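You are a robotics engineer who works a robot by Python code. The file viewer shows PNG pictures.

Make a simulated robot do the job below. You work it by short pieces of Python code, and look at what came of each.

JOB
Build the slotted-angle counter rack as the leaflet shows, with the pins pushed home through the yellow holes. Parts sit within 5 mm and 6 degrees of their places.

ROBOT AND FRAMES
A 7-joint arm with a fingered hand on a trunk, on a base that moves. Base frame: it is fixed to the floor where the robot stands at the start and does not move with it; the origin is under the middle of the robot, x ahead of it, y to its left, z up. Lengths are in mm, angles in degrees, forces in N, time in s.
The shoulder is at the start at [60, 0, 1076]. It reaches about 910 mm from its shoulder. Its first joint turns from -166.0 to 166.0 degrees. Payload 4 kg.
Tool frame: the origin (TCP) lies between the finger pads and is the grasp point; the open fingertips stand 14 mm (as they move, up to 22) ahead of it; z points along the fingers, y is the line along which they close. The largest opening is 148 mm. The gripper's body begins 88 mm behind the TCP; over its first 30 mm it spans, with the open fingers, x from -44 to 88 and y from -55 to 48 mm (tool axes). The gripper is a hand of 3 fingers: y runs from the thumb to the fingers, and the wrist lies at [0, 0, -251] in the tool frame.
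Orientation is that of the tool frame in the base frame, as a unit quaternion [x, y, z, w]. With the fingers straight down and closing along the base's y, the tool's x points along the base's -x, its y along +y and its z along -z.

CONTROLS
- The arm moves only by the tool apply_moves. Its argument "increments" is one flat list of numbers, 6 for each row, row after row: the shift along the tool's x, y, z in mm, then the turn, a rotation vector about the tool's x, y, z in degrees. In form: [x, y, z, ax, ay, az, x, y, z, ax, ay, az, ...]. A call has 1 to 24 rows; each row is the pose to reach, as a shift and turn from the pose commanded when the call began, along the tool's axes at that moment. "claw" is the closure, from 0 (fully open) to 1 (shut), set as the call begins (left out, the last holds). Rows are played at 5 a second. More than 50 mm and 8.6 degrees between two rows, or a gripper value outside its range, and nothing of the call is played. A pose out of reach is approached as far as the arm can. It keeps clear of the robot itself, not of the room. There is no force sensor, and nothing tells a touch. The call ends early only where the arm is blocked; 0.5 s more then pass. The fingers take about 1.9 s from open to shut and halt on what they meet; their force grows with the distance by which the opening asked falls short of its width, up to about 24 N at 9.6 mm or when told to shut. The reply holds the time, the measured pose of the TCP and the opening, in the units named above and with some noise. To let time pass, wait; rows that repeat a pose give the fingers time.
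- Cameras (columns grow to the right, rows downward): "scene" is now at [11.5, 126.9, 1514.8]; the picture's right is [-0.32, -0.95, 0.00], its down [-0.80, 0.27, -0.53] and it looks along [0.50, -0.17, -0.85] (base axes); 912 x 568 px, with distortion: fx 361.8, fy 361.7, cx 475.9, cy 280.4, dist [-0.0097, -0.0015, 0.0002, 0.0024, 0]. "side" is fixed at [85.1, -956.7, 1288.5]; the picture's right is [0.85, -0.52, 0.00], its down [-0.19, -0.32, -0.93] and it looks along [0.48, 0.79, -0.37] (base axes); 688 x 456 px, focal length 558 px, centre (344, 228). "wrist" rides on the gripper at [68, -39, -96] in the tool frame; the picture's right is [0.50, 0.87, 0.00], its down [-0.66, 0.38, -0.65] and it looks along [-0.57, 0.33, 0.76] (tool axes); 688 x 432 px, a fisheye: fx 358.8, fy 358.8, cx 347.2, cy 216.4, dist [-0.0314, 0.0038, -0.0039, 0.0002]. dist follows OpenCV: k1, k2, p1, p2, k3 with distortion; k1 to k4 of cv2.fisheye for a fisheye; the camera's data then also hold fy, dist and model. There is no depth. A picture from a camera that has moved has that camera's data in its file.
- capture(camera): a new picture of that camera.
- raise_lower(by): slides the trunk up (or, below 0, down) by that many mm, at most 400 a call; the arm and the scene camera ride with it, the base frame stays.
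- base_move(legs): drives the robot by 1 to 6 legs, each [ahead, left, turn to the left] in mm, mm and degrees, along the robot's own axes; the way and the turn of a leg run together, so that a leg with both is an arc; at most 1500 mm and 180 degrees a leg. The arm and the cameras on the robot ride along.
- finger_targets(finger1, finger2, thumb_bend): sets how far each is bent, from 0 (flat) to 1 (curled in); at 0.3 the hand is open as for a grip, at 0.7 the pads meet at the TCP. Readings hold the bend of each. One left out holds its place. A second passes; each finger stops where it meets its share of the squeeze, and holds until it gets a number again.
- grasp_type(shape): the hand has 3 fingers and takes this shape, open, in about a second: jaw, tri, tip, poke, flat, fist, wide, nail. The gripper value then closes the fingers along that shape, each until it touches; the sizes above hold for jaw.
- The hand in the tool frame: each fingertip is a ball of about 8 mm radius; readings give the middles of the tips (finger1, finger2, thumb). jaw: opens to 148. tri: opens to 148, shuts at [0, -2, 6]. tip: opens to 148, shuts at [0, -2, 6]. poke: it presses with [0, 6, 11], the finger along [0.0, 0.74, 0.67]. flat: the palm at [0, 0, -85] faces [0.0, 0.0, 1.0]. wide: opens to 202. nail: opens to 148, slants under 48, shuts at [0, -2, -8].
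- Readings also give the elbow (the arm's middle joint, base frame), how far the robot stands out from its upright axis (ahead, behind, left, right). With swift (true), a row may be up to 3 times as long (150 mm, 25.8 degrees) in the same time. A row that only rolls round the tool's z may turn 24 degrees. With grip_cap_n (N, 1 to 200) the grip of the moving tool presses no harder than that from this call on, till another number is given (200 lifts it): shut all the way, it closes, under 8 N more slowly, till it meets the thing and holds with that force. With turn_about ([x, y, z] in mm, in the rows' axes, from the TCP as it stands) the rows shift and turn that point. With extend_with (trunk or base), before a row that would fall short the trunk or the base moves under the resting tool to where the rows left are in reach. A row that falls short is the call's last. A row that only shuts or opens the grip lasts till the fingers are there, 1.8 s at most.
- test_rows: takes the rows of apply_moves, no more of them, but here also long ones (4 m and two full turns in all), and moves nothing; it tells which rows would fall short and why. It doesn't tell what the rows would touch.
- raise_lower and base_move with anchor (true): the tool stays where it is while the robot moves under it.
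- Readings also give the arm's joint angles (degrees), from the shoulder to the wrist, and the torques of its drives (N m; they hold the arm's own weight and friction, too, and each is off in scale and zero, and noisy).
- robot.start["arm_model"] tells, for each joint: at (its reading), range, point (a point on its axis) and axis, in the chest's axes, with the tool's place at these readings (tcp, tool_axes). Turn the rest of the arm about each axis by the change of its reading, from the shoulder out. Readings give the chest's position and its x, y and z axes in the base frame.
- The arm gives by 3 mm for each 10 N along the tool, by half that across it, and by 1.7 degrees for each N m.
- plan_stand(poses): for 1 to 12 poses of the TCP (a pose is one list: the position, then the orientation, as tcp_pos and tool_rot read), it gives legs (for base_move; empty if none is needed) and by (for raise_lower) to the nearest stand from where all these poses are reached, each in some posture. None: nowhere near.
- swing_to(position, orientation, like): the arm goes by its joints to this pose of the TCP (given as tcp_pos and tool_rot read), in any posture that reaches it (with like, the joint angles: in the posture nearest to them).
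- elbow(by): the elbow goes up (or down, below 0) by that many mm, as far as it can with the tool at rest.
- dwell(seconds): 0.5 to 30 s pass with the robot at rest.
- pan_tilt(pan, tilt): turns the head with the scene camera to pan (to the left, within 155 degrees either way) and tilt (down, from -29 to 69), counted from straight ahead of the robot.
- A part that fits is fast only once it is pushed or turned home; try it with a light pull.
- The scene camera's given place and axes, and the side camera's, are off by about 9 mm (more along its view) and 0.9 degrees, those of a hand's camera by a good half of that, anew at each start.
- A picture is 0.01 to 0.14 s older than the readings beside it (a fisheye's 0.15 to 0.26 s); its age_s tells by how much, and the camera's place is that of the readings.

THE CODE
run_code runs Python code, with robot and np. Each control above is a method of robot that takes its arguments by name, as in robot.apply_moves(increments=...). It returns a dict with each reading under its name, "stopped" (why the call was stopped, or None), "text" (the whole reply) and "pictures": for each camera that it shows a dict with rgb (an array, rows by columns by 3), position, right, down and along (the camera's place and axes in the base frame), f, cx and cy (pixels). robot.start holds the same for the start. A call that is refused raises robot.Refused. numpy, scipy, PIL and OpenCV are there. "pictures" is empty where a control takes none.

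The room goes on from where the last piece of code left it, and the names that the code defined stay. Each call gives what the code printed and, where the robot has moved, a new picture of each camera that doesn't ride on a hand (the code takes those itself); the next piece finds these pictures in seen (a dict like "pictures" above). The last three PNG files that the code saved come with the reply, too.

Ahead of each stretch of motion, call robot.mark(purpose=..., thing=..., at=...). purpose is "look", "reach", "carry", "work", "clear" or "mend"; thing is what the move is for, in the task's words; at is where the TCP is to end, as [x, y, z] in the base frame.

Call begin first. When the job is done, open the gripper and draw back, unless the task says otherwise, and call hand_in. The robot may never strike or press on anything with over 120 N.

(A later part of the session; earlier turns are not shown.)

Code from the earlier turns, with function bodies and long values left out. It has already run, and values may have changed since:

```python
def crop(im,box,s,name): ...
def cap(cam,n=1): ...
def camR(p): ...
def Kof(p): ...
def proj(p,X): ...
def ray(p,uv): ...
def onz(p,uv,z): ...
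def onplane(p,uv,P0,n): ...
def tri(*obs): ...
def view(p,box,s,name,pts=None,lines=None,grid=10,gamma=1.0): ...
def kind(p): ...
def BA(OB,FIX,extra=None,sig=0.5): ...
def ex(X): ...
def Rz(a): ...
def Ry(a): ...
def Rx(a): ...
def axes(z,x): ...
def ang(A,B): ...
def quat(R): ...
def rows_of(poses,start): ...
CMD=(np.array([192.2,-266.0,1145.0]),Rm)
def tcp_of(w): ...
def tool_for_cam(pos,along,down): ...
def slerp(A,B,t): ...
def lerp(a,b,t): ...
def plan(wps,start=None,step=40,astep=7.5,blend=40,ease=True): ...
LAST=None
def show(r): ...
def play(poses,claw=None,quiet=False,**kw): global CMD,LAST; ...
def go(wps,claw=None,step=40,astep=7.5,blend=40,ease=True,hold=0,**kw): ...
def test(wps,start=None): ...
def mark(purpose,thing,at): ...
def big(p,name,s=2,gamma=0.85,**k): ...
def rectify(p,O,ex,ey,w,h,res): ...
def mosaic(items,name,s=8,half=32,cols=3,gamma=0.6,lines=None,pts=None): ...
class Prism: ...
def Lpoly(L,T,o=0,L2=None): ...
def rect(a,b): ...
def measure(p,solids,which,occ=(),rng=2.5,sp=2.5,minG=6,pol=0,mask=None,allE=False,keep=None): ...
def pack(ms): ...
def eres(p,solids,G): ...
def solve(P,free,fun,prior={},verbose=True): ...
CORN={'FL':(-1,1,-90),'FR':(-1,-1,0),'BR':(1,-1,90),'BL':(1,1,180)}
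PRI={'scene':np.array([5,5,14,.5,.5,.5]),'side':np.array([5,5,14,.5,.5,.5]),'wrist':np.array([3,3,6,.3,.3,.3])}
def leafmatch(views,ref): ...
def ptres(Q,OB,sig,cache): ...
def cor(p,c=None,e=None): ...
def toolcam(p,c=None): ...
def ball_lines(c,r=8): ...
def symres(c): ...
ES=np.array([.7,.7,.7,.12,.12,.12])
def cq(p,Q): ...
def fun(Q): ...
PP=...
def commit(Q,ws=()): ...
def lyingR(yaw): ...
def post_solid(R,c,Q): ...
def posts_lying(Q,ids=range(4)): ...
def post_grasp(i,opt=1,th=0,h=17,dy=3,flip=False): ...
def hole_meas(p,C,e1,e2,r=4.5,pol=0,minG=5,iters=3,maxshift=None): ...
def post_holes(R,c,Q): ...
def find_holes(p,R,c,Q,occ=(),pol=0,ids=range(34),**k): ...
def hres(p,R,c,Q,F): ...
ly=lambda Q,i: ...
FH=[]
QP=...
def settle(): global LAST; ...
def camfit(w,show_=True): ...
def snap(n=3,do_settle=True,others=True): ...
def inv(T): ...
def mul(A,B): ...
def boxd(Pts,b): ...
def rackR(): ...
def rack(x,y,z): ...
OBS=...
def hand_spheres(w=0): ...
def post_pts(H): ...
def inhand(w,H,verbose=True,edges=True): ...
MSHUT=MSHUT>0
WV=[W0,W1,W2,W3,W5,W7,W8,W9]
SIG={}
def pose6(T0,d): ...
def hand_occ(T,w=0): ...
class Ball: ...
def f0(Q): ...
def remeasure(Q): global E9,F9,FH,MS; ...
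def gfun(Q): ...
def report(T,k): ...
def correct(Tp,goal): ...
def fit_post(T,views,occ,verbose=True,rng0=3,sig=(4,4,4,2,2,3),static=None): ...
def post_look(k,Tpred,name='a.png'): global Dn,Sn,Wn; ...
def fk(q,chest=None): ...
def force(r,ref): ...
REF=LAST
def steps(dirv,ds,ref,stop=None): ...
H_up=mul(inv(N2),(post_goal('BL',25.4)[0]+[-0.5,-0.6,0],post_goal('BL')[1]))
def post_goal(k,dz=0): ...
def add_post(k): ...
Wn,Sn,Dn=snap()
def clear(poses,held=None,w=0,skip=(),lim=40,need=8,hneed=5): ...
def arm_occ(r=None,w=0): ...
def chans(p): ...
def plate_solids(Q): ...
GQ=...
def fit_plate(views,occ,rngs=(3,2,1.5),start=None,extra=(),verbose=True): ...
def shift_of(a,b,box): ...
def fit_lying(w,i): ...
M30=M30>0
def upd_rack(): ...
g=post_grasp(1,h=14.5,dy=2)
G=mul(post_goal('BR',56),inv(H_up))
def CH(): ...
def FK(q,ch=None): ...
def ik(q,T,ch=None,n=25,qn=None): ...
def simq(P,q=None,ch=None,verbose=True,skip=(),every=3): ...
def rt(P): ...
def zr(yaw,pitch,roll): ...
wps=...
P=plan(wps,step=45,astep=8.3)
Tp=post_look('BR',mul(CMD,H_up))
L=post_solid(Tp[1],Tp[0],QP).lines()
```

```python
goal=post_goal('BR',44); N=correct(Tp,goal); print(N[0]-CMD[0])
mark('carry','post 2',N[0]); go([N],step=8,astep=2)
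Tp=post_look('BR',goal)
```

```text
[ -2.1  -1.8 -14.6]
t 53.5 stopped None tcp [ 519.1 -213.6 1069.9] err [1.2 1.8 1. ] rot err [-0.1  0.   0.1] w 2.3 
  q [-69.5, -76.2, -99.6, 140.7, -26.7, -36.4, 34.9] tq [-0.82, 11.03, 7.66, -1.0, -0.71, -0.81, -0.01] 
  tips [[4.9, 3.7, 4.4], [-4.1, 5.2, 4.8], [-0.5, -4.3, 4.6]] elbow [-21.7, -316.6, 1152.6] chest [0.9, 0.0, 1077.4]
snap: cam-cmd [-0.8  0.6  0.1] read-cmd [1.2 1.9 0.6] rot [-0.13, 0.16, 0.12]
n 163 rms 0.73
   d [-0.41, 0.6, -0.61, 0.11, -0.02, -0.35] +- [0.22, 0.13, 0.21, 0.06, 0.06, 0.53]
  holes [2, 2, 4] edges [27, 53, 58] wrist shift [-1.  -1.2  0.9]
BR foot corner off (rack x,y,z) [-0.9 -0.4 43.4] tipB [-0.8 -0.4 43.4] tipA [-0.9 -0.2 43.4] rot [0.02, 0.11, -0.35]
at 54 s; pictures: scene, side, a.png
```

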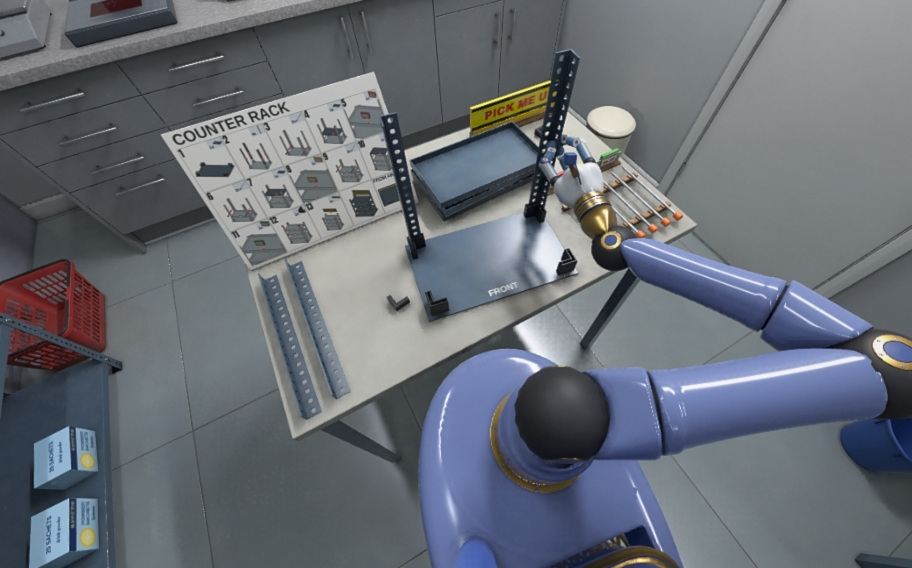

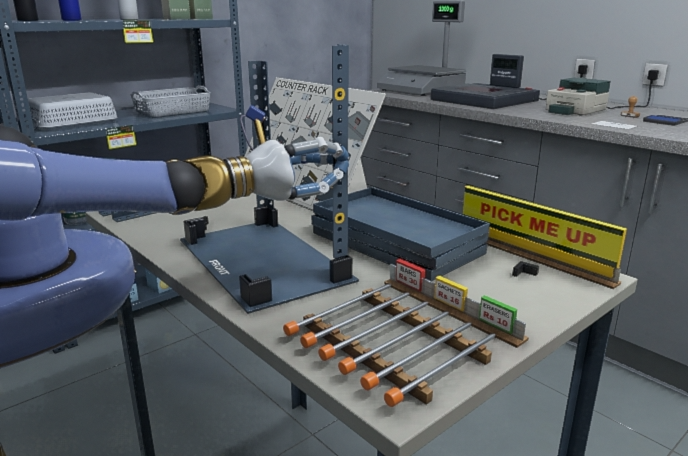

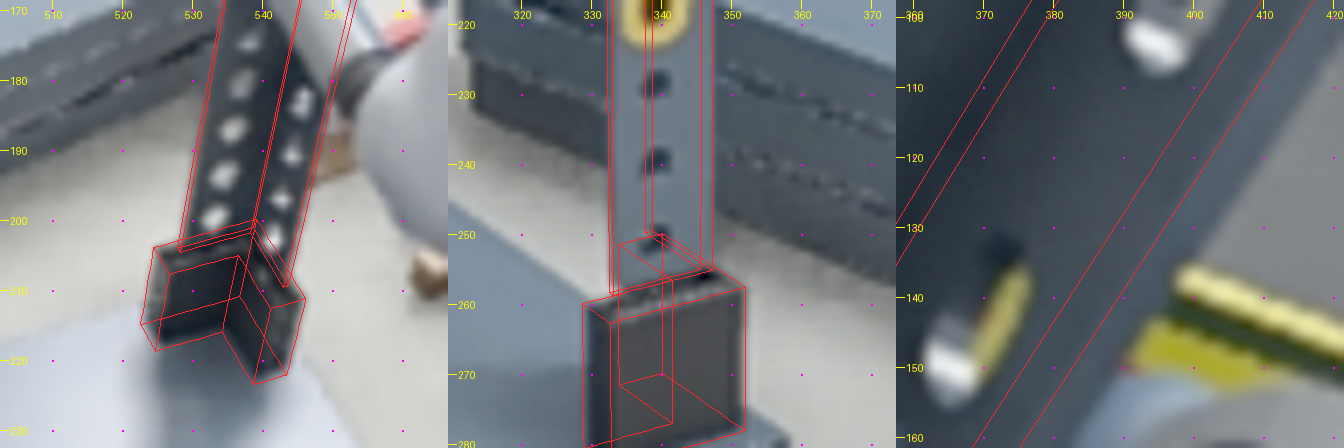

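```python
def insert_post(k,Tp):
    global REF
    REF=LAST; N1=correct(Tp,post_goal(k,42)); N2=correct(Tp,post_goal(k,30)); N3=correct(Tp,post_goal(k,-4))
    mark('work','post',N3[0])
    r=play([N1]+plan([N2],start=N1,step=5,ease=False),quiet=True); F=force(r,REF); print('in the mouth',F,np.array(r['tcp_pos'])-CMD[0])
    if F[2]>5: print('CAUGHT'); return False
    r=go([N3],step=7,quiet=True); F=force(r,REF); print('bottom',F,np.array(r['tcp_pos'])-CMD[0]); return True
insert_post('BR',Tp)
Tp=post_look('BR',post_goal('BR',0)); print(force(LAST,REF))
```

```text
in the mouth [0.6 0.2 0.3] [ 0.6  1.8 -1.3]
bottom [ 4.   0.1 10. ] [ 1.4 -0.2  2. ]
snap: cam-cmd [0.6 1.2 3.2] read-cmd [ 1.4 -0.2  2. ] rot [-0.16, -0.19, 0.03]
n 132 rms 0.69
   d [0.09, -0.03, -0.58, -0.21, 0.22, 0.34] +- [0.25, 0.15, 0.25, 0.08, 0.08, 0.54]
  holes [2, 2, 3] edges [19, 43, 47] wrist shift [-0.1 -1.4  0.8]
BR foot corner off (rack x,y,z) [ 0.6 -0.6 -0.6] tipB [ 0.5 -0.6 -0.7] tipA [ 0.6 -0.7 -0.7] rot [-0.22, -0.21, 0.34]
[ 3.3 -0.   9.6]
at 58 s; pictures: scene, side, a.png
```

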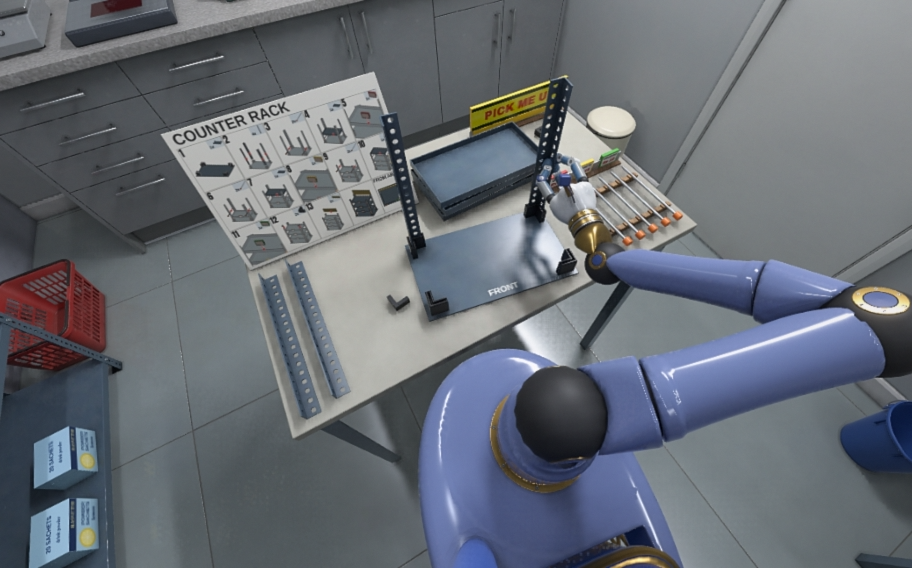

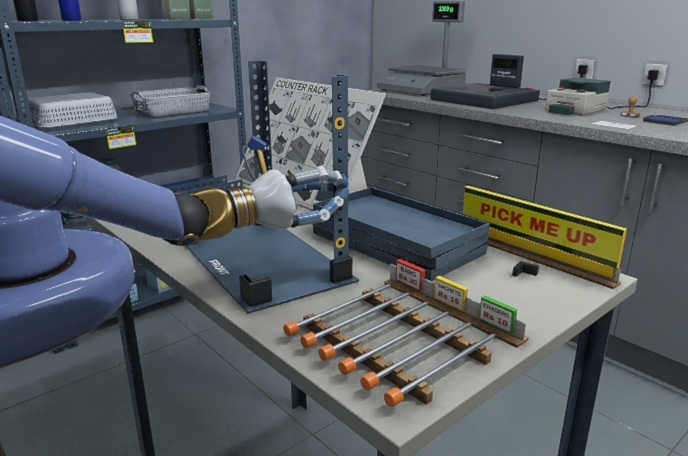

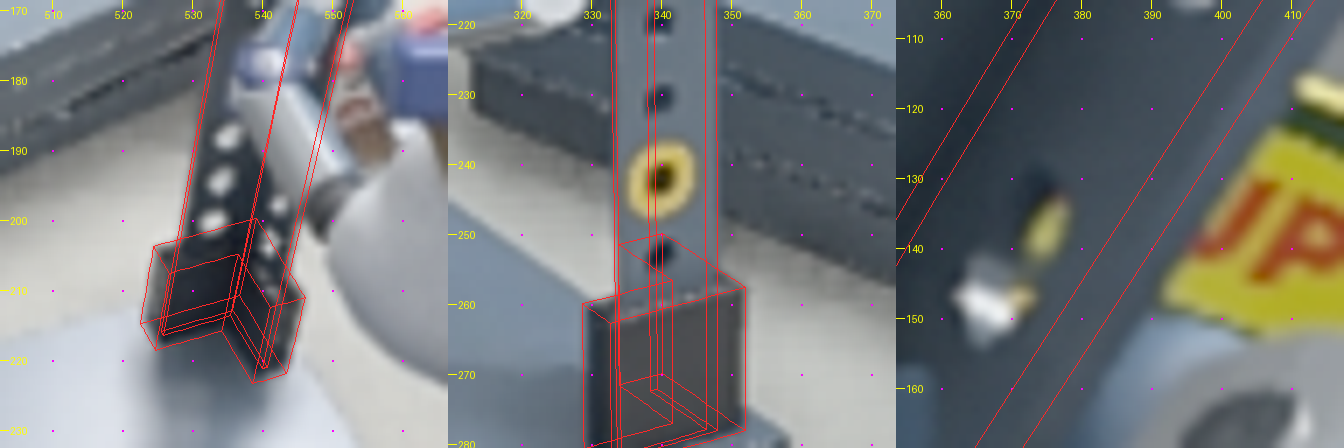

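```python
mark('work','post 2',CMD[0]+[0,0,6]); steps((0,0,1),[4.5,6.5],REF,stop=4)
```

```text
cmd 4.5 moved 3.6 F [ 1.9  0.7 -0.9] t 58.3
cmd 6.5 moved 4.1 F [ 2.9  0.6 -2. ] t 58.7
at 59 s; pictures: scene, side
```

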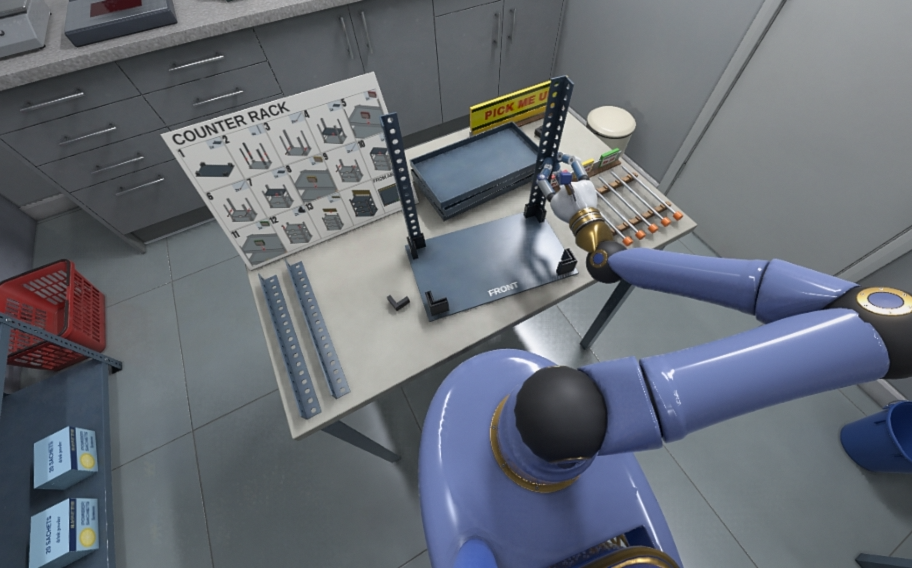

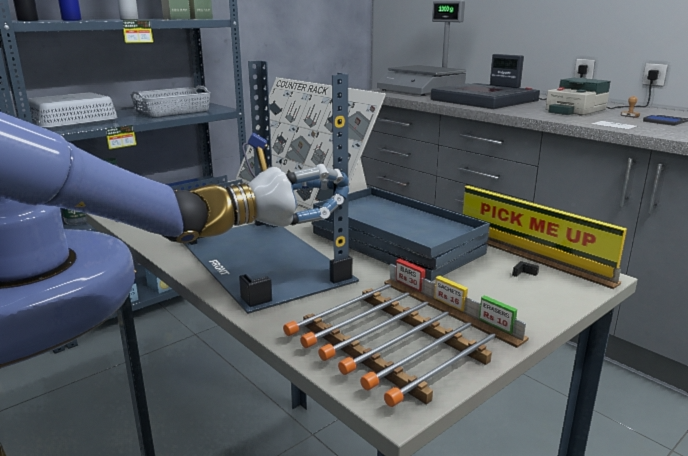

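```python
add_post('BR'); del OBS['lie2']; LY=[2,3]
down=(CMD[0]+[0,0,-4.5],CMD[1])
g=post_grasp(2,opt=2,h=15,dy=2); hov=(g[0]+[0,0,45],g[1]); print(ang(g[1],zr(10.4,0,180)))
back=(down[0]-CMD[1][:,2]*30,zr(-1,85,180))
wps=[back+(12,),(np.array([455,-170,1025.]),zr(-15,50,178),50),(np.array([385,20,1010.]),zr(0,8,175),80),(np.array([375,270,975.]),zr(10,3,178),50),hov]
P=plan(wps,start=down,step=45,astep=8.3); clear(P[2:],w=30,need=10); Qs=simq(P,every=3)
```

```text
0.027938086102714137
18 rows; clearances {('postBR', 'hand'): (14, 0.0, 5), ('lie3', 'hand'): (25, 17.0, 13)}
0 [ -71  -68 -111  142  -40  -41   49] err 0.0 elbow [  -9. -311. 1193.]
2 [-64 -60 -95 147   1 -33  25] err 13.1 elbow [ -34. -282. 1241.]
3 [-64 -53 -88 147  22 -32  18] err 21.3 elbow [ -26. -257. 1281.]
4 [-61 -39 -82 147  36 -25  19] err 12.6 elbow [  -8. -201. 1341.]
6 [  6  -9 -15 144  41   6  37] err 0.0 elbow [  40.   -8. 1414.]
9 [ 34 -10  28 136   8  36  78] err 0.0 elbow [  45.   29. 1414.]
12 [ 26   0  46 128  -2  47 104] err 0.0 elbow [  92.   13. 1413.]
15 [  4  18  49 115 -20  52 135] err 0.0 elbow [ 187.   18. 1390.]
18 [-21  35  32  96 -22  54 141] err 0.0 elbow [ 257.   97. 1334.]
19 [-23  37  30  94 -22  55 141] err 0.0 elbow [ 263.  106. 1325.]
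forearm clearance {}
at 59 s; pictures: none, as the robot has not moved
```

```python
back=(down[0]-CMD[1][:,2]*30,zr(3,86,180))
wps=[back+(12,),(np.array([480,-160,1025.]),zr(5,52,180),40),(np.array([415,-10,1010.]),zr(5,10,178),80),(np.array([365,260,975.]),zr(10,2,180),60),hov]
P=plan(wps,start=down,step=45,astep=8.3); clear(P[2:],w=30,need=10); Qs=simq(P,every=3)
assert Qs[:,3].max()<146.5
mark('clear','post 2',back[0]); play([down],quiet=True); play([CMD],claw=0.8,quiet=True)
mark('reach','post 3',hov[0]); r=play(P)
Wn,Sn,Dn=snap(); Wn['mask']=M30
p2,zt2=fit_lying(Wn,2); pl=fit_plate([Sn,Dn],arm_occ(),extra=[post_solid(*post_goal(k)[::-1],QP) for k in ('BL','BR')])
big(cor(Wn),'a.png',lines=posts_lying(QP,[2])[2].lines(),s=1.5)
```

```text
18 rows; clearances {('postBR', 'hand'): (3, 1.0, 5), ('postBL', 'hand'): (29, 8.0, 4), ('lie3', 'hand'): (25, 17.0, 13)}
Traceback (most recent call last):
  File "code52", line 4, in <module>
    P=plan(wps,start=down,step=45,astep=8.3); clear(P[2:],w=30,need=10); Qs=simq(P,every=3)
                                              ~~~~~^^^^^^^^^^^^^^^^^^^^
  File "code39", line 15, in clear
    assert all(v[0]>=(need if k[1]=='hand' else hneed) for k,v in res.items()),'TOO CLOSE'
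           ~~~^^^^^^^^^^^^^^^^^^^^^^^^^^^^^^^^^^^^^^^^^^^^^^^^^^^^^^^^^^^^^^^^
AssertionError: TOO CLOSE
at 59 s; pictures: none, as the robot has not moved
```

```python
back=(down[0]-CMD[1][:,2]*42+[0,0,3],zr(6,80,180))
wps=[back+(12,),(np.array([466,-165,1030.]),zr(8,50,180),40),(np.array([410,-20,1010.]),zr(5,10,178),80),(np.array([360,260,975.]),zr(10,2,180),60),hov]
P=plan(wps,start=down,step=45,astep=8.3); clear(P[2:],w=30,need=10); Qs=simq(P,every=3)
assert Qs[:,3].max()<146.5
mark('clear','post 2',back[0]); play([down],quiet=True); play([CMD],claw=0.8,quiet=True)
mark('reach','post 3',hov[0]); r=play(P)
Wn,Sn,Dn=snap(); Wn['mask']=M30
p2,zt2=fit_lying(Wn,2); pl=fit_plate([Sn,Dn],arm_occ(),extra=[post_solid(*post_goal(k)[::-1],QP) for k in ('BL','BR')])
big(cor(Wn),'a.png',lines=posts_lying(QP,[2])[2].lines(),s=1.5)
```

```text
19 rows; clearances {('postBR', 'hand'): (15, 1.0, 5), ('postBL', 'hand'): (35, 9.0, 4), ('lie3', 'hand'): (25, 18.0, 13)}
0 [ -72  -68 -111  140  -43  -40   52] err 0.0 elbow [  -7. -312. 1192.]
3 [-60 -55 -94 141 -15  -9  40] err 0.0 elbow [ -47. -260. 1267.]
6 [-56 -26 -80 137   0  11  52] err 0.0 elbow [  12. -138. 1382.]
9 [-38  -8 -46 132  -1  35  75] err 0.0 elbow [  59.  -35. 1413.]
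12 [-46  -1 -31 128  -2  46  98] err 0.0 elbow [  91.    4. 1414.]
15 [-55   9 -22 121   2  48 113] err 0.0 elbow [ 119.   60. 1404.]
18 [-57  28 -17 101  10  51 116] err 0.0 elbow [ 171.  152. 1357.]
20 [-56  35 -16  94  11  53 116] err 0.0 elbow [ 191.  178. 1333.]
forearm clearance {}
t 64.9 stopped None tcp [410.7 350.6 915.5] err [-1.5  1.7 -0.7] rot err [-0.1  0.2 -0.1] w 30.0 
  q [-73.6, 40.5, -41.3, 93.6, 30.5, 57.9, 102.1] tq [0.06, -14.77, -3.8, -5.27, 0.04, 0.02, -0.02] 
  tips [[18.2, 10.9, 5.6], [-19.9, 12.7, 6.2], [0.0, -23.1, 6.3]] elbow [146.7, 224.5, 1313.7] chest [-0.1, -0.3, 1074.8]
snap: cam-cmd [-1.6  1.1  0.8] read-cmd [-1.   1.5 -0.9] rot [0.01, 0.08, -0.18]
n 23 rms 0.52
   p2 [409.7, 349.84, 10.5] +- [0.1, 0.09, 0.05]
   zt 848.15 +- [0.18]
was [411.6 351.8  10.4]
n 269 rms 0.57
   pl [447.2, -55.25, 1.19] +- [0.1, 0.14, 0.04]
at 65 s; pictures: scene, side, a.png
```

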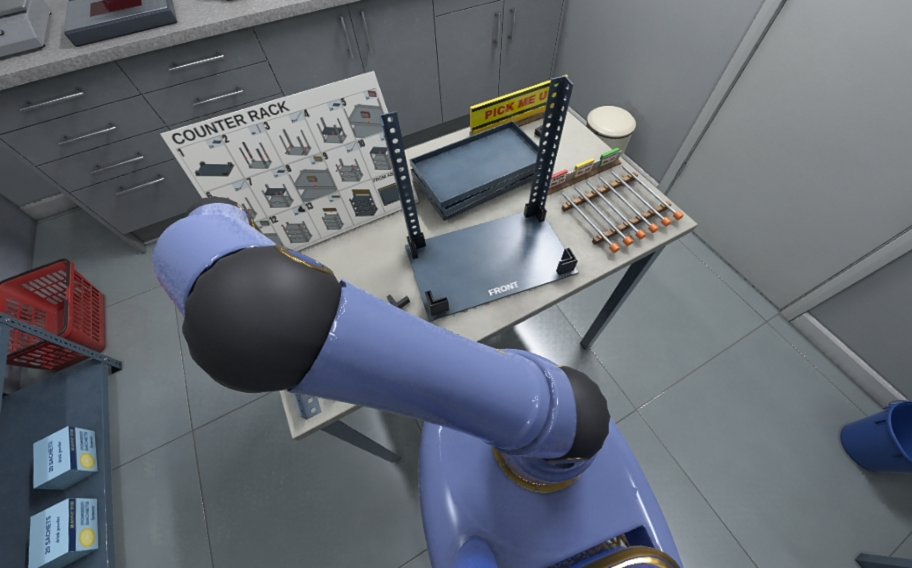

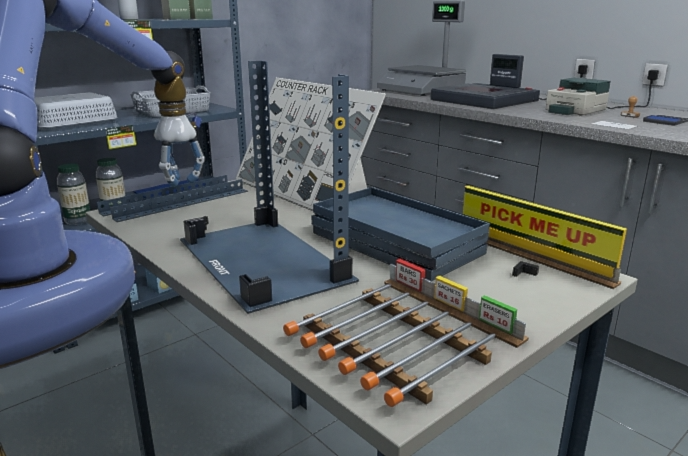

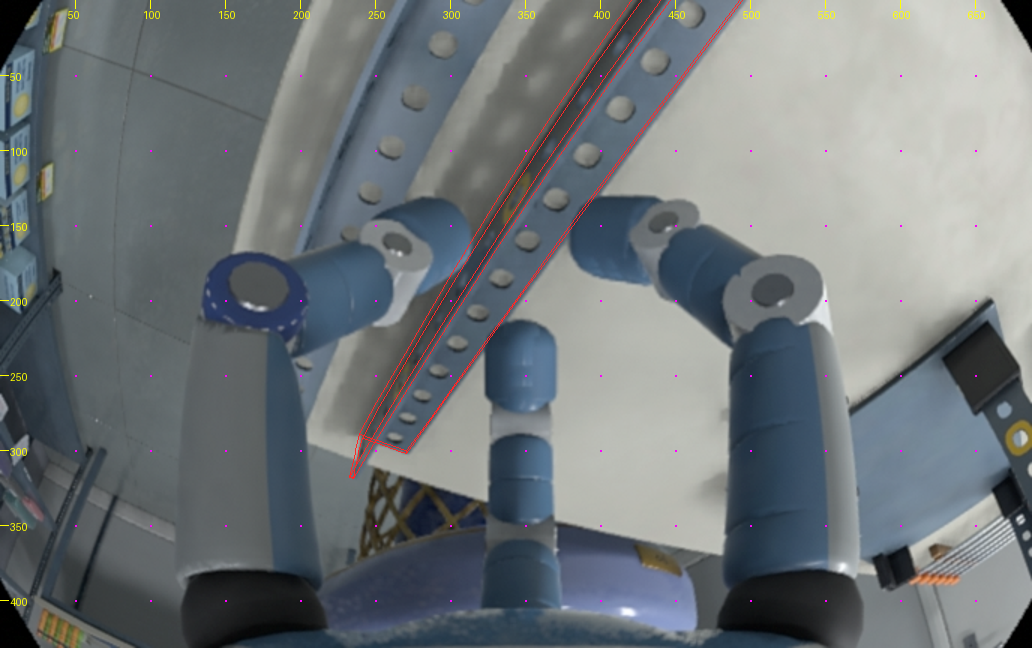

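```python
W10=Wn; W10['key']='_e8'; GQ['_e8']=np.zeros(6); SIG['_e8']=(0,ES); WV.append(W10)
Q=dict(QP); Q['p2']=p2; Q['zt']=zt2; Q['p3']=QP['p3']+(p2-QP['p2']); so=posts_lying(Q,[2,3])
FX=[(W10,i,find_holes(cor(W10),*ly(Q,i),Q,occ=[so[j] for j in so if j!=i],pol=1,ids=range(17))) for i in (2,3)]; print([len(f[2]) for f in FX])
FH+=FX
GQ=solve(GQ,[k for k in GQ if k not in('pL',)],gfun,prior={**{k:(0,PRI[k]) for k in PRI},'pt':(6,1),'pz0':(3,1.5),'bias':(0,.3),'pT':(2.,.2),**SIG},verbose=False)
for k in ['pl','zt','scene','side','wrist','p2','p3','sH','pt']+[w['key'] for w in WV]: print(k,np.round(GQ[k],2).tolist())
```

```text
[11, 1]
pl [453.1, -59.88, 3.37]
zt 850.15
scene [0.31, -7.85, -20.29, -0.51, 0.3, 0.08]
side [1.14, -2.24, -2.18, 0.17, -0.4, -0.17]
wrist [-0.07, 2.51, -6.94, -0.51, 0.14, -0.0]
p2 [410.62, 350.97, 10.44]
p3 [390.54, 407.74, 10.73]
sH 44.07
pt 4.96
_e0 [-0.17, 0.31, 0.27, 0.01, 0.02, 0.05]
_e1 [1.16, 1.31, 0.78, 0.17, 0.06, -0.02]
_e2 [-1.72, -1.89, -2.36, 0.26, -0.01, -0.11]
_e3 [-0.64, 0.2, -0.07, 0.28, 0.05, -0.16]
_e4 [-0.31, 0.11, 0.76, -0.01, 0.02, -0.06]
_e5 [0.05, -0.62, 1.14, -0.02, 0.04, 0.01]
_e6 [1.09, 0.17, -0.75, 0.02, 0.03, 0.02]
_e7 [-0.03, 0.01, -0.88, -0.11, -0.01, 0.02]
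_e8 [-0.06, 0.2, -0.45, -0.05, -0.08, 0.05]
at 65 s; pictures: none, as the robot has not moved
```

```python
commit(GQ,WV); PP.update({k:GQ[k] for k in ('zt','pab','pt','pz0','sAB','sL','sT','sH')}); ZT=GQ['zt']; QP.update({k:GQ[k] for k in ('p2','p3','zt')})
PLACED=['BL','BR']
def placed_solids(): return [post_solid(*post_goal(k)[::-1],QP) for k in PLACED]
PP['pl']=fit_plate([Sn,Dn],arm_occ(),start=PP['pl']+[-1,-.9,0],extra=placed_solids()); upd_rack()
g=post_grasp(2,opt=2,h=15,dy=2)
mark('reach','post 3',g[0]); go([g],step=20,quiet=True); play([CMD],claw=1.0)
Rp,cp=ly(QP,2); Rf=Rp@np.array([[0,1,0],[1,0,0],[0,0,-1.]])   # same solid, other end up
H2=mul(inv(g),(cp,Rf)); print(H2[0],np.round(H2[1],2).tolist())
G=mul(post_goal('FL',56),inv(H2)); print(G[0],np.round(G[1],2).tolist())
wps=[(g[0]+[-8,0,65],g[1],30),(np.array([350,300,1040.]),slerp(g[1],G[1],0.35),70),(np.array([345,130,1105.]),slerp(g[1],G[1],0.9),40),G]
P=plan(wps,step=45,astep=8.3); clear(P[2:],post_pts(H2),need=-99,hneed=-99); Qs=simq(P,every=3)
```

```text
n 270 rms 0.57
   pl [446.24, -56.13, 1.2] +- [0.1, 0.14, 0.04]
t 69.1 stopped None tcp [409.7 348.7 873. ] err [-1.5  0.7  0.9] rot err [ 0.   0.  -0.1] w 4.1 
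  q [-71.9, 44.0, -38.4, 95.9, 33.2, 52.1, 99.9] tq [0.02, -15.36, -4.16, -5.77, 0.04, 0.07, 0.03] 
  tips [[6.5, 4.4, 2.7], [-3.4, 4.4, 3.5], [0.4, -6.3, 4.5]] elbow [162.1, 235.9, 1297.7] chest [-0.1, -0.3, 1074.7]
[ 0. -3. 22.] [[0.0, -0.0, 1.0], [0.0, 1.0, -0.0], [-1.0, 0.0, 0.0]]
[ 356.4   80.  1082.1] [[-0.0, 1.0, -0.02], [-0.0, 0.02, 1.0], [1.0, -0.0, 0.0]]
15 rows; clearances {('trunk', 'held'): (28, 5.0), ('sFL', 'held'): (18, 14.0)}
0 [-73  42 -40  96  32  54 101] err 0.0 elbow [ 154.  227. 1307.]
3 [-83  17 -45 115  25  40  92] err 0.0 elbow [ 101.  120. 1389.]
6 [-85  -9 -47 135  24  21  71] err 0.0 elbow [  84.  -31. 1411.]
9 [-91 -39 -64 147  21  13  41] err 0.0 elbow [  97. -201. 1345.]
10 [-90 -50 -69 147  16  15  33] err 5.3 elbow [  96. -249. 1302.]
12 [-87 -66 -77 145  12  27  16] err 0.0 elbow [  82. -307. 1216.]
15 [-88 -71 -96 132  21  54 -18] err 0.0 elbow [  84. -321. 1180.]
16 [-89 -71 -98 130  22  57 -22] err 0.0 elbow [  89. -322. 1177.]
forearm clearance {}
at 69 s; pictures: scene, side
```

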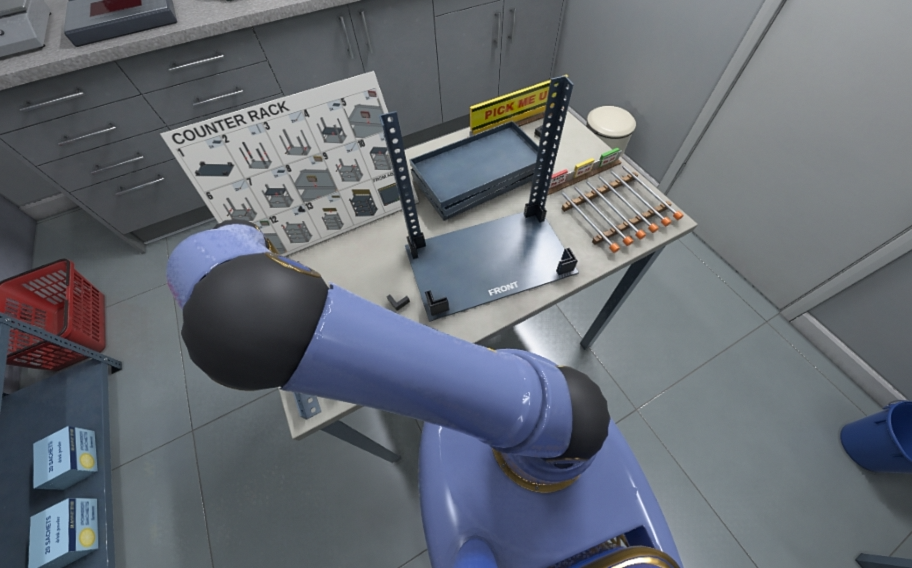

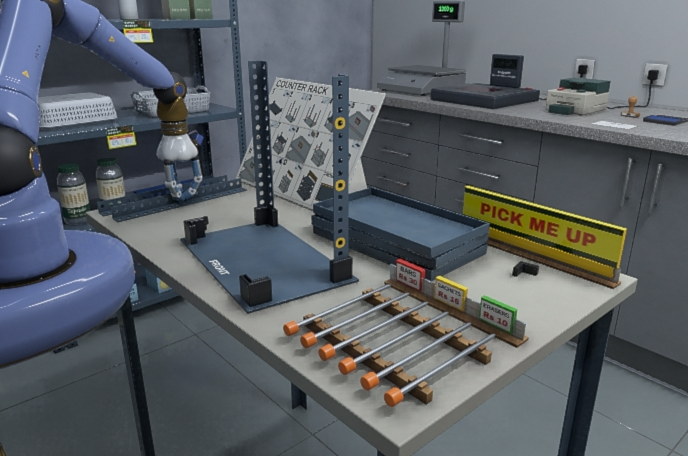

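```python
def pr(ph,ro):
    ph,ro=np.radians([ph,ro]); return axes((0,np.sin(ph),-np.cos(ph)),np.cos(ro)*np.array([1,0,0])+np.sin(ro)*np.array([0,np.cos(ph),np.sin(ph)]))
H2u=(np.array([-3,-2.5,21.5]),Ry(-3)@H2[1]); print(H2u[1][:,2])
G=mul(post_goal('FL',56),inv(H2u))
wps=[(g[0]+[-5,0,65],g[1],30),(np.array([385,300,1030.]),pr(22,45),70),(np.array([380,150,1105.]),pr(75,85),50),G]
P=plan(wps,step=45,astep=8.3); clear(P[2:],post_pts(H2u),need=20,hneed=15); Qs=simq(P,every=3)
assert Qs[:,3].max()<145
mark('carry','post 3',G[0]); r=play(P)
Tp=post_look('FL',mul(CMD,H2u)); big(cor(Wn),'b.png',lines=post_solid(Tp[1],Tp[0],QP).lines(),s=1.5)
```

```text
[ 1.  -0.   0.1]
16 rows; clearances {('sFL', 'held'): (18, 15.0)}
0 [-73  42 -40  95  32  55 101] err 0.0 elbow [ 154.  227. 1307.]
3 [-72  24 -40 105  29  52  83] err 0.0 elbow [ 131.  145. 1372.]
6 [-64   8 -36 118  37  46  49] err 0.0 elbow [ 112.   56. 1405.]
9 [-53  -1 -41 129  57  52   4] err 0.0 elbow [  92.    2. 1412.]
12 [-41   7 -52 132  71  81 -36] err 0.0 elbow [ 127.   21. 1406.]
15 [ 10  22 -17 131  68 103 -65] err 0.0 elbow [ 212.  -37. 1375.]
17 [ 26  28  -4 130  63 105 -71] err 0.0 elbow [ 229.  -85. 1356.]
forearm clearance {}
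t 73.3 stopped None tcp [ 354.4   80.5 1082.9] err [-1.5  0.1 -1.1] rot err [-0.1 -0.  -0.2] w 4.0 
  q [5.4, 30.5, -27.2, 130.3, 65.6, 114.9, -76.4] tq [-0.15, -11.94, -1.66, -3.36, 0.36, 1.61, 0.01] 
  tips [[6.5, 4.4, 2.7], [-4.2, 3.7, 4.2], [0.4, -6.3, 4.5]] elbow [259.0, -35.2, 1348.8] chest [-0.1, -0.4, 1074.3]
snap: cam-cmd [-1.8  0.8 -0.8] read-cmd [-1.2 -0.1 -0.6] rot [-0.22, -0.1, -0.12]
n 120 rms 0.99
   d [0.23, -0.45, 2.67, -0.87, -0.83, -3.0] +- [0.11, 0.39, 0.52, 0.07, 0.06, 0.82]
  holes [0, 1, 0] edges [40, 62, 7] wrist shift [-0.2  0.5  0. ]
FL foot corner off (rack x,y,z) [-3.1 -2.6 58.7] tipB [-4.6 -2.6 59.1] tipA [-3.1 -4.1 58.3] rot [-0.83, 0.87, -3.0]
at 74 s; pictures: scene, side, a.png, b.png
```

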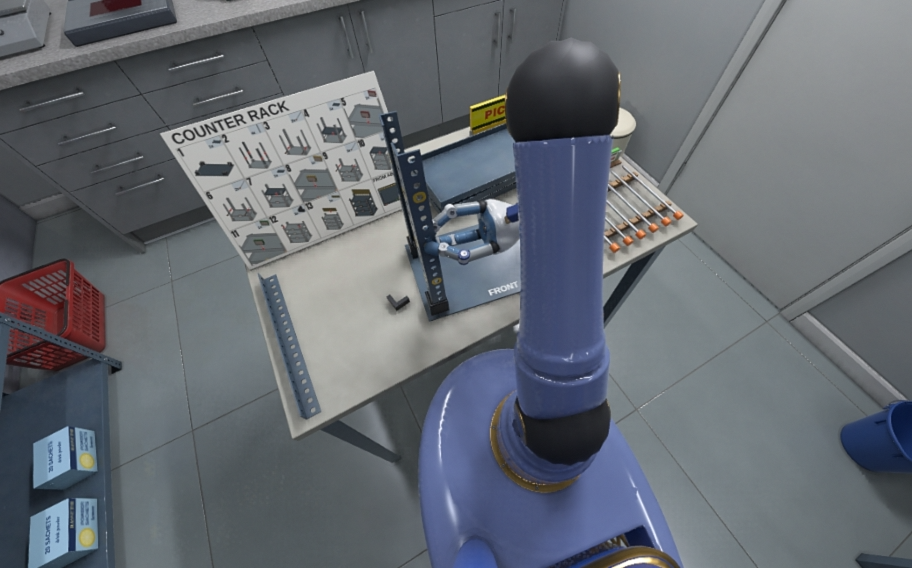

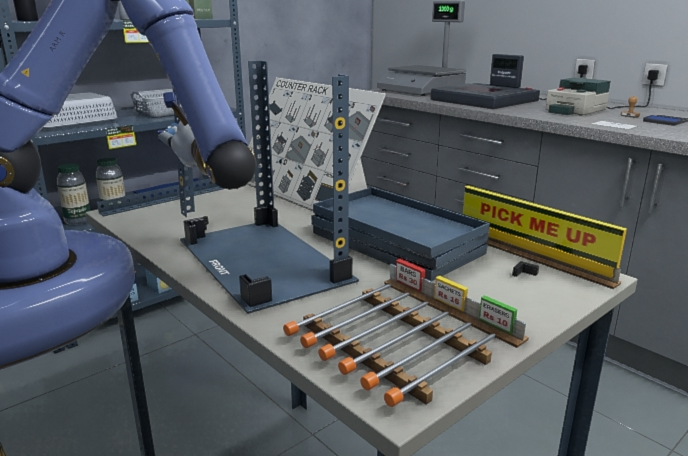

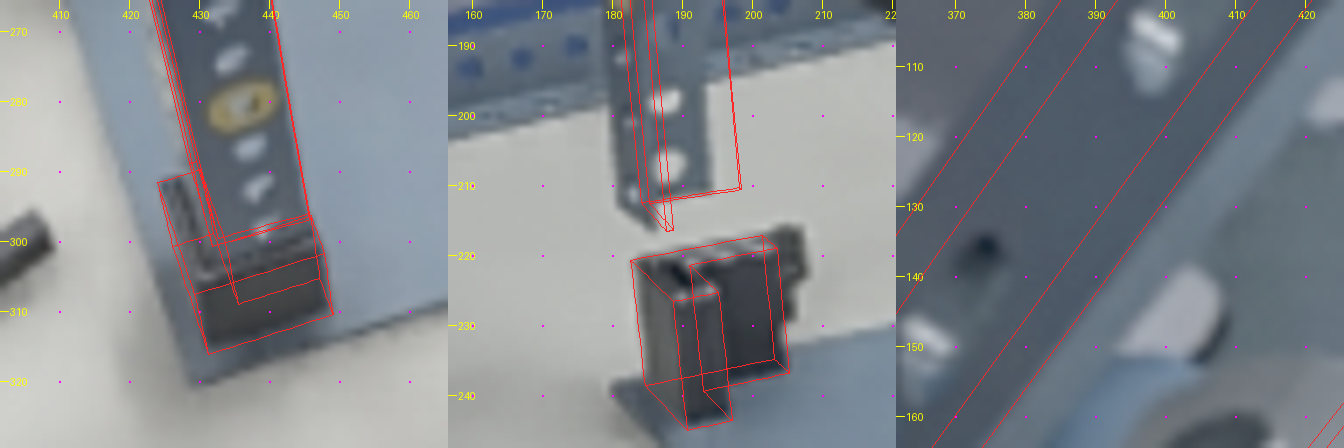

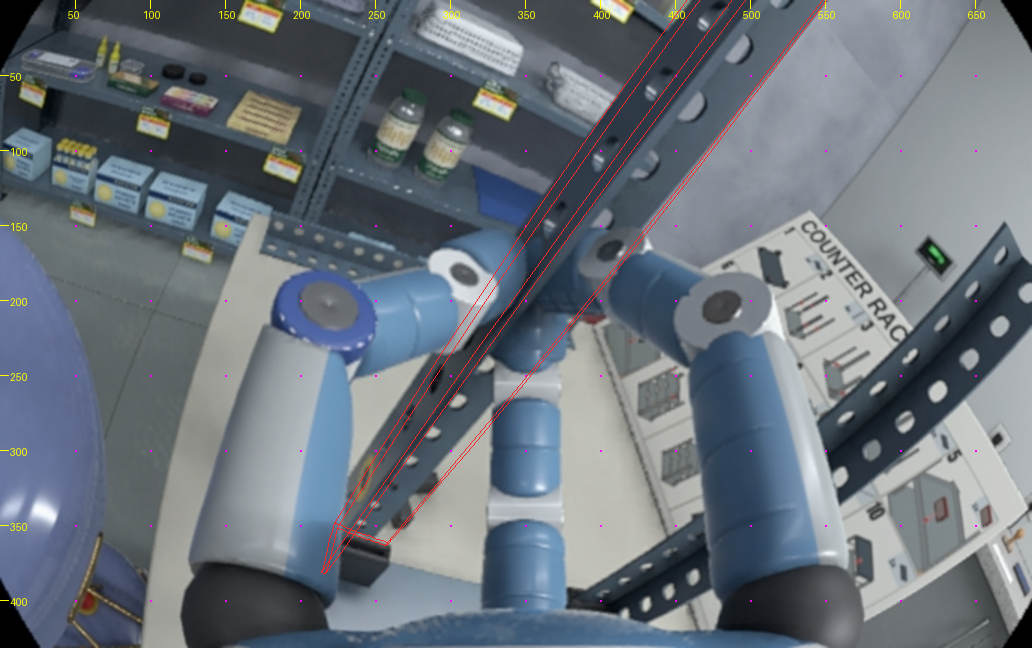

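```python
def seed_post(T,pts):
    Q={'d':np.zeros(6)}
    Q=solve(Q,['d'],lambda Q:np.concatenate([(proj(cor(p),post_holes(*pose6(T,Q['d']),QP)[i])[0]-uv)/2 for p,i,uv in pts]),prior={'d':(0,np.array([5,5,3,4,4,3.]))})
    R_,c_=pose6(T,Q['d']); return c_,R_
T0=mul(CMD,H2u); print(proj(cor(Wn),post_holes(T0[1],T0[0],QP)[[19,20,21,22,26,27,28]]))
Ts=seed_post(T0,[(Dn,17,(188,207)),(Dn,18,(187.5,198)),(Sn,3,(436,280.7)),(Sn,13,(420.5,196))])
def refit(T,k,name='a.png'):
    T=fit_post(T,[Wn,Sn,Dn],arm_occ(),static=[s for n,s in plate_solids(PP).items() if n!='plate']+placed_solids()); report(T,k)
    sx,sy,a=CORN[k]; L=post_solid(T[1],T[0],QP).lines()+plate_solids(PP)[k].lines()
    mosaic([(cor(Sn),rack(85*sx,150*sy,55)),(cor(Dn),rack(85*sx,150*sy,55)),(cor(Wn),rack(85*sx,150*sy,55)),(cor(Sn),T[0]+[0,0,150]),(cor(Dn),T[0]+[0,0,150]),(cor(Wn),CMD[0]+[0,0,30])],name,s=6,half=32,gamma=0.6,lines=L)
    return T
Tp=refit(Ts,'FL')
```

```text
[[269.2 324. ]
 [280.8 308.3]
 [294.3 290.1]
 [309.8 269.1]
 [398.4 149.2]
 [426.9 110.5]
 [456.7  70.2]]
n 14 rms 0.25
   d [1.05, -0.35, 0.68, -3.19, 0.28, 0.16] +- [1.95, 2.51, 2.08, 1.06, 1.16, 2.95]
n 115 rms 0.55
   d [-1.0, -2.26, 1.67, 0.6, -0.96, 1.53] +- [0.15, 0.27, 0.35, 0.05, 0.07, 0.58]
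  holes [1, 3, 0] edges [53, 31, 14] wrist shift [ 0.2 -0.5 -0.7]
FL foot corner off (rack x,y,z) [-10.2  -2.1  58.7] tipB [-9.3 -2.1 59. ] tipA [-10.2  -1.3  57.4] rot [-0.64, 2.59, 1.72]
at 74 s; pictures: a.png
```

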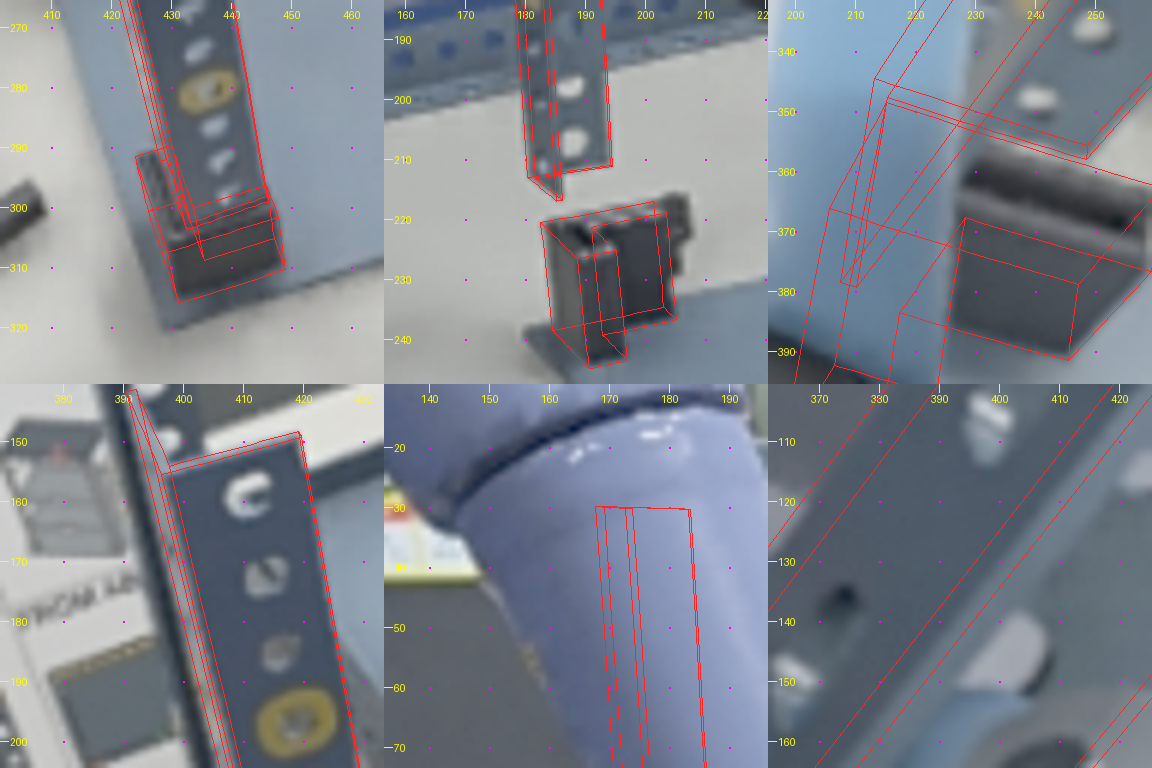

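```python
def post_look(k,Tpred,name='a.png'):
    global Wn,Sn,Dn
    Wn,Sn,Dn=snap(); Wn['mask']=MSHUT; return refit(Tpred,k,name)
goal=post_goal('FL',44); N=correct(Tp,goal); print(N[0]-CMD[0])
mark('carry','post 3',N[0]); go([N],step=8,astep=2)
Tp=post_look('FL',goal)
```

```text
[  1.9  -0.  -14.5]
t 74.9 stopped None tcp [ 357.6   81.8 1070.6] err [-0.2  1.5  1.1] rot err [-0.2  0.2  0.3] w 4.0 
  q [13.1, 31.7, -18.6, 130.4, 65.4, 110.7, -79.3] tq [-0.72, -12.02, -1.08, -3.01, 0.28, 1.54, 0.01] 
  tips [[6.5, 4.4, 2.7], [-4.2, 3.7, 4.2], [0.4, -6.3, 4.5]] elbow [259.7, -58.3, 1341.9] chest [0.0, -0.5, 1074.5]
snap: cam-cmd [ 0.9 -1.   0.8] read-cmd [-0.1  1.5  1.3] rot [-0.38, 0.23, 0.28]
n 148 rms 0.83
   d [0.75, 1.62, 0.73, -0.49, -0.28, -5.16] +- [0.17, 0.24, 0.35, 0.05, 0.06, 0.44]
  holes [0, 3, 2] edges [60, 58, 11] wrist shift [ 0.1  3.3 -0. ]
FL foot corner off (rack x,y,z) [ 0.1 -1.5 44.7] tipB [-2.4 -1.4 44.9] tipA [ 0.  -4.  44.5] rot [-0.28, 0.49, -5.16]
at 75 s; pictures: scene, side, a.png
```

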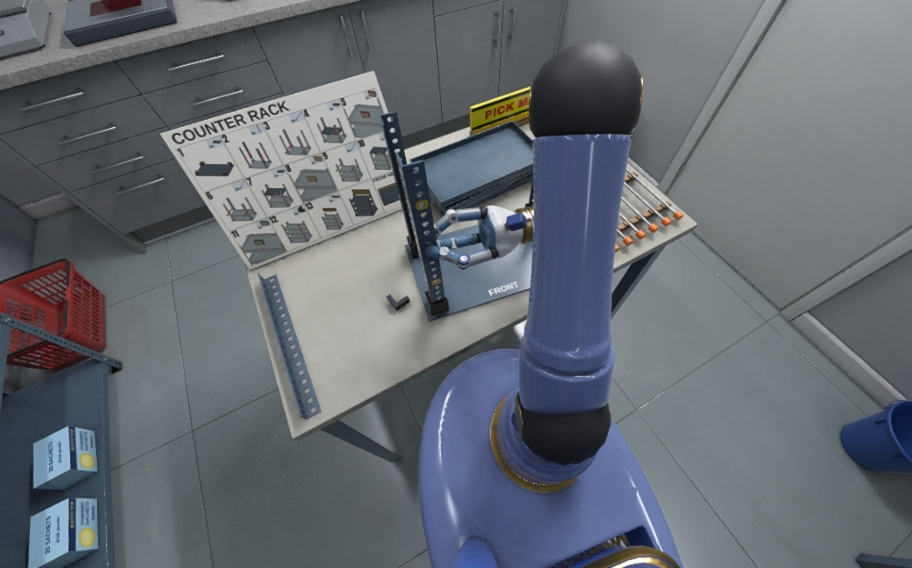

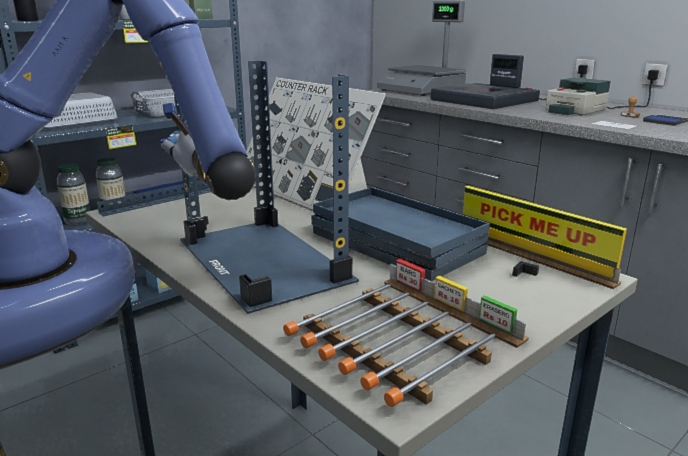

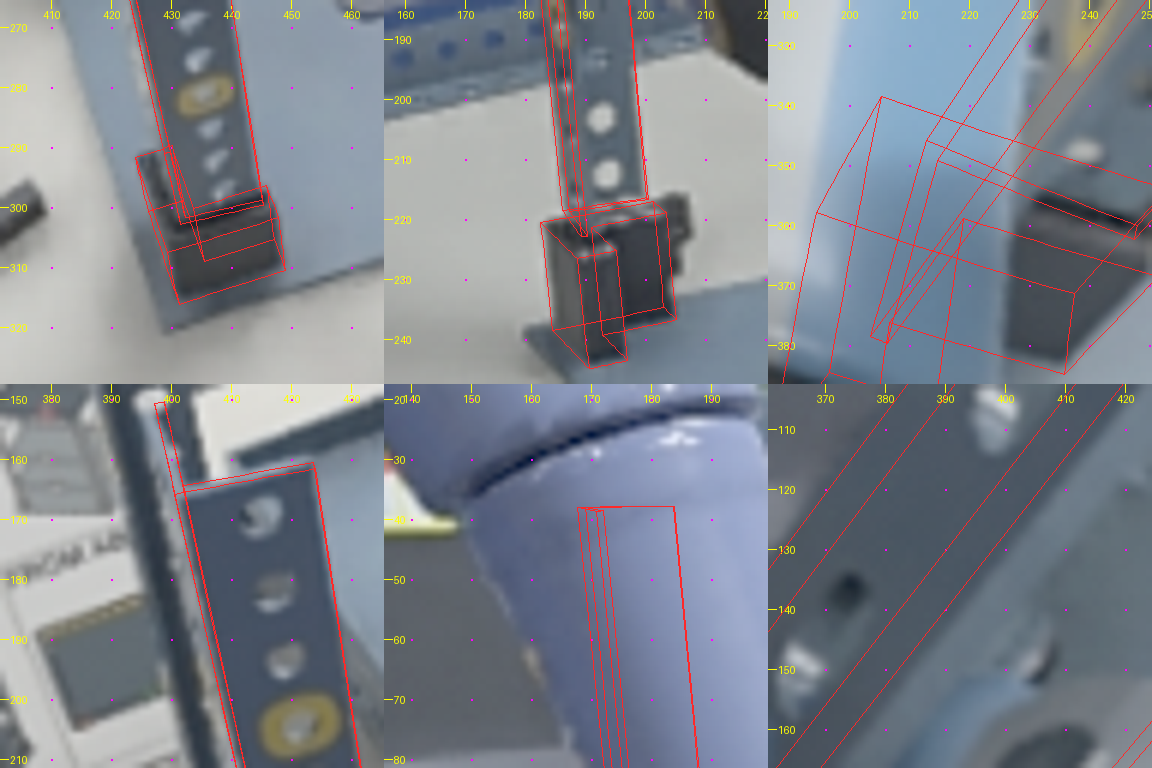

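```python
view(Sn,(385,135,435,185),14,'a.png',gamma=0.6,grid=5)
view(Wn,(330,0,560,170),5.5,'b.png',gamma=0.6,grid=10)
```

```text
at 75 s; pictures: a.png, b.png
```

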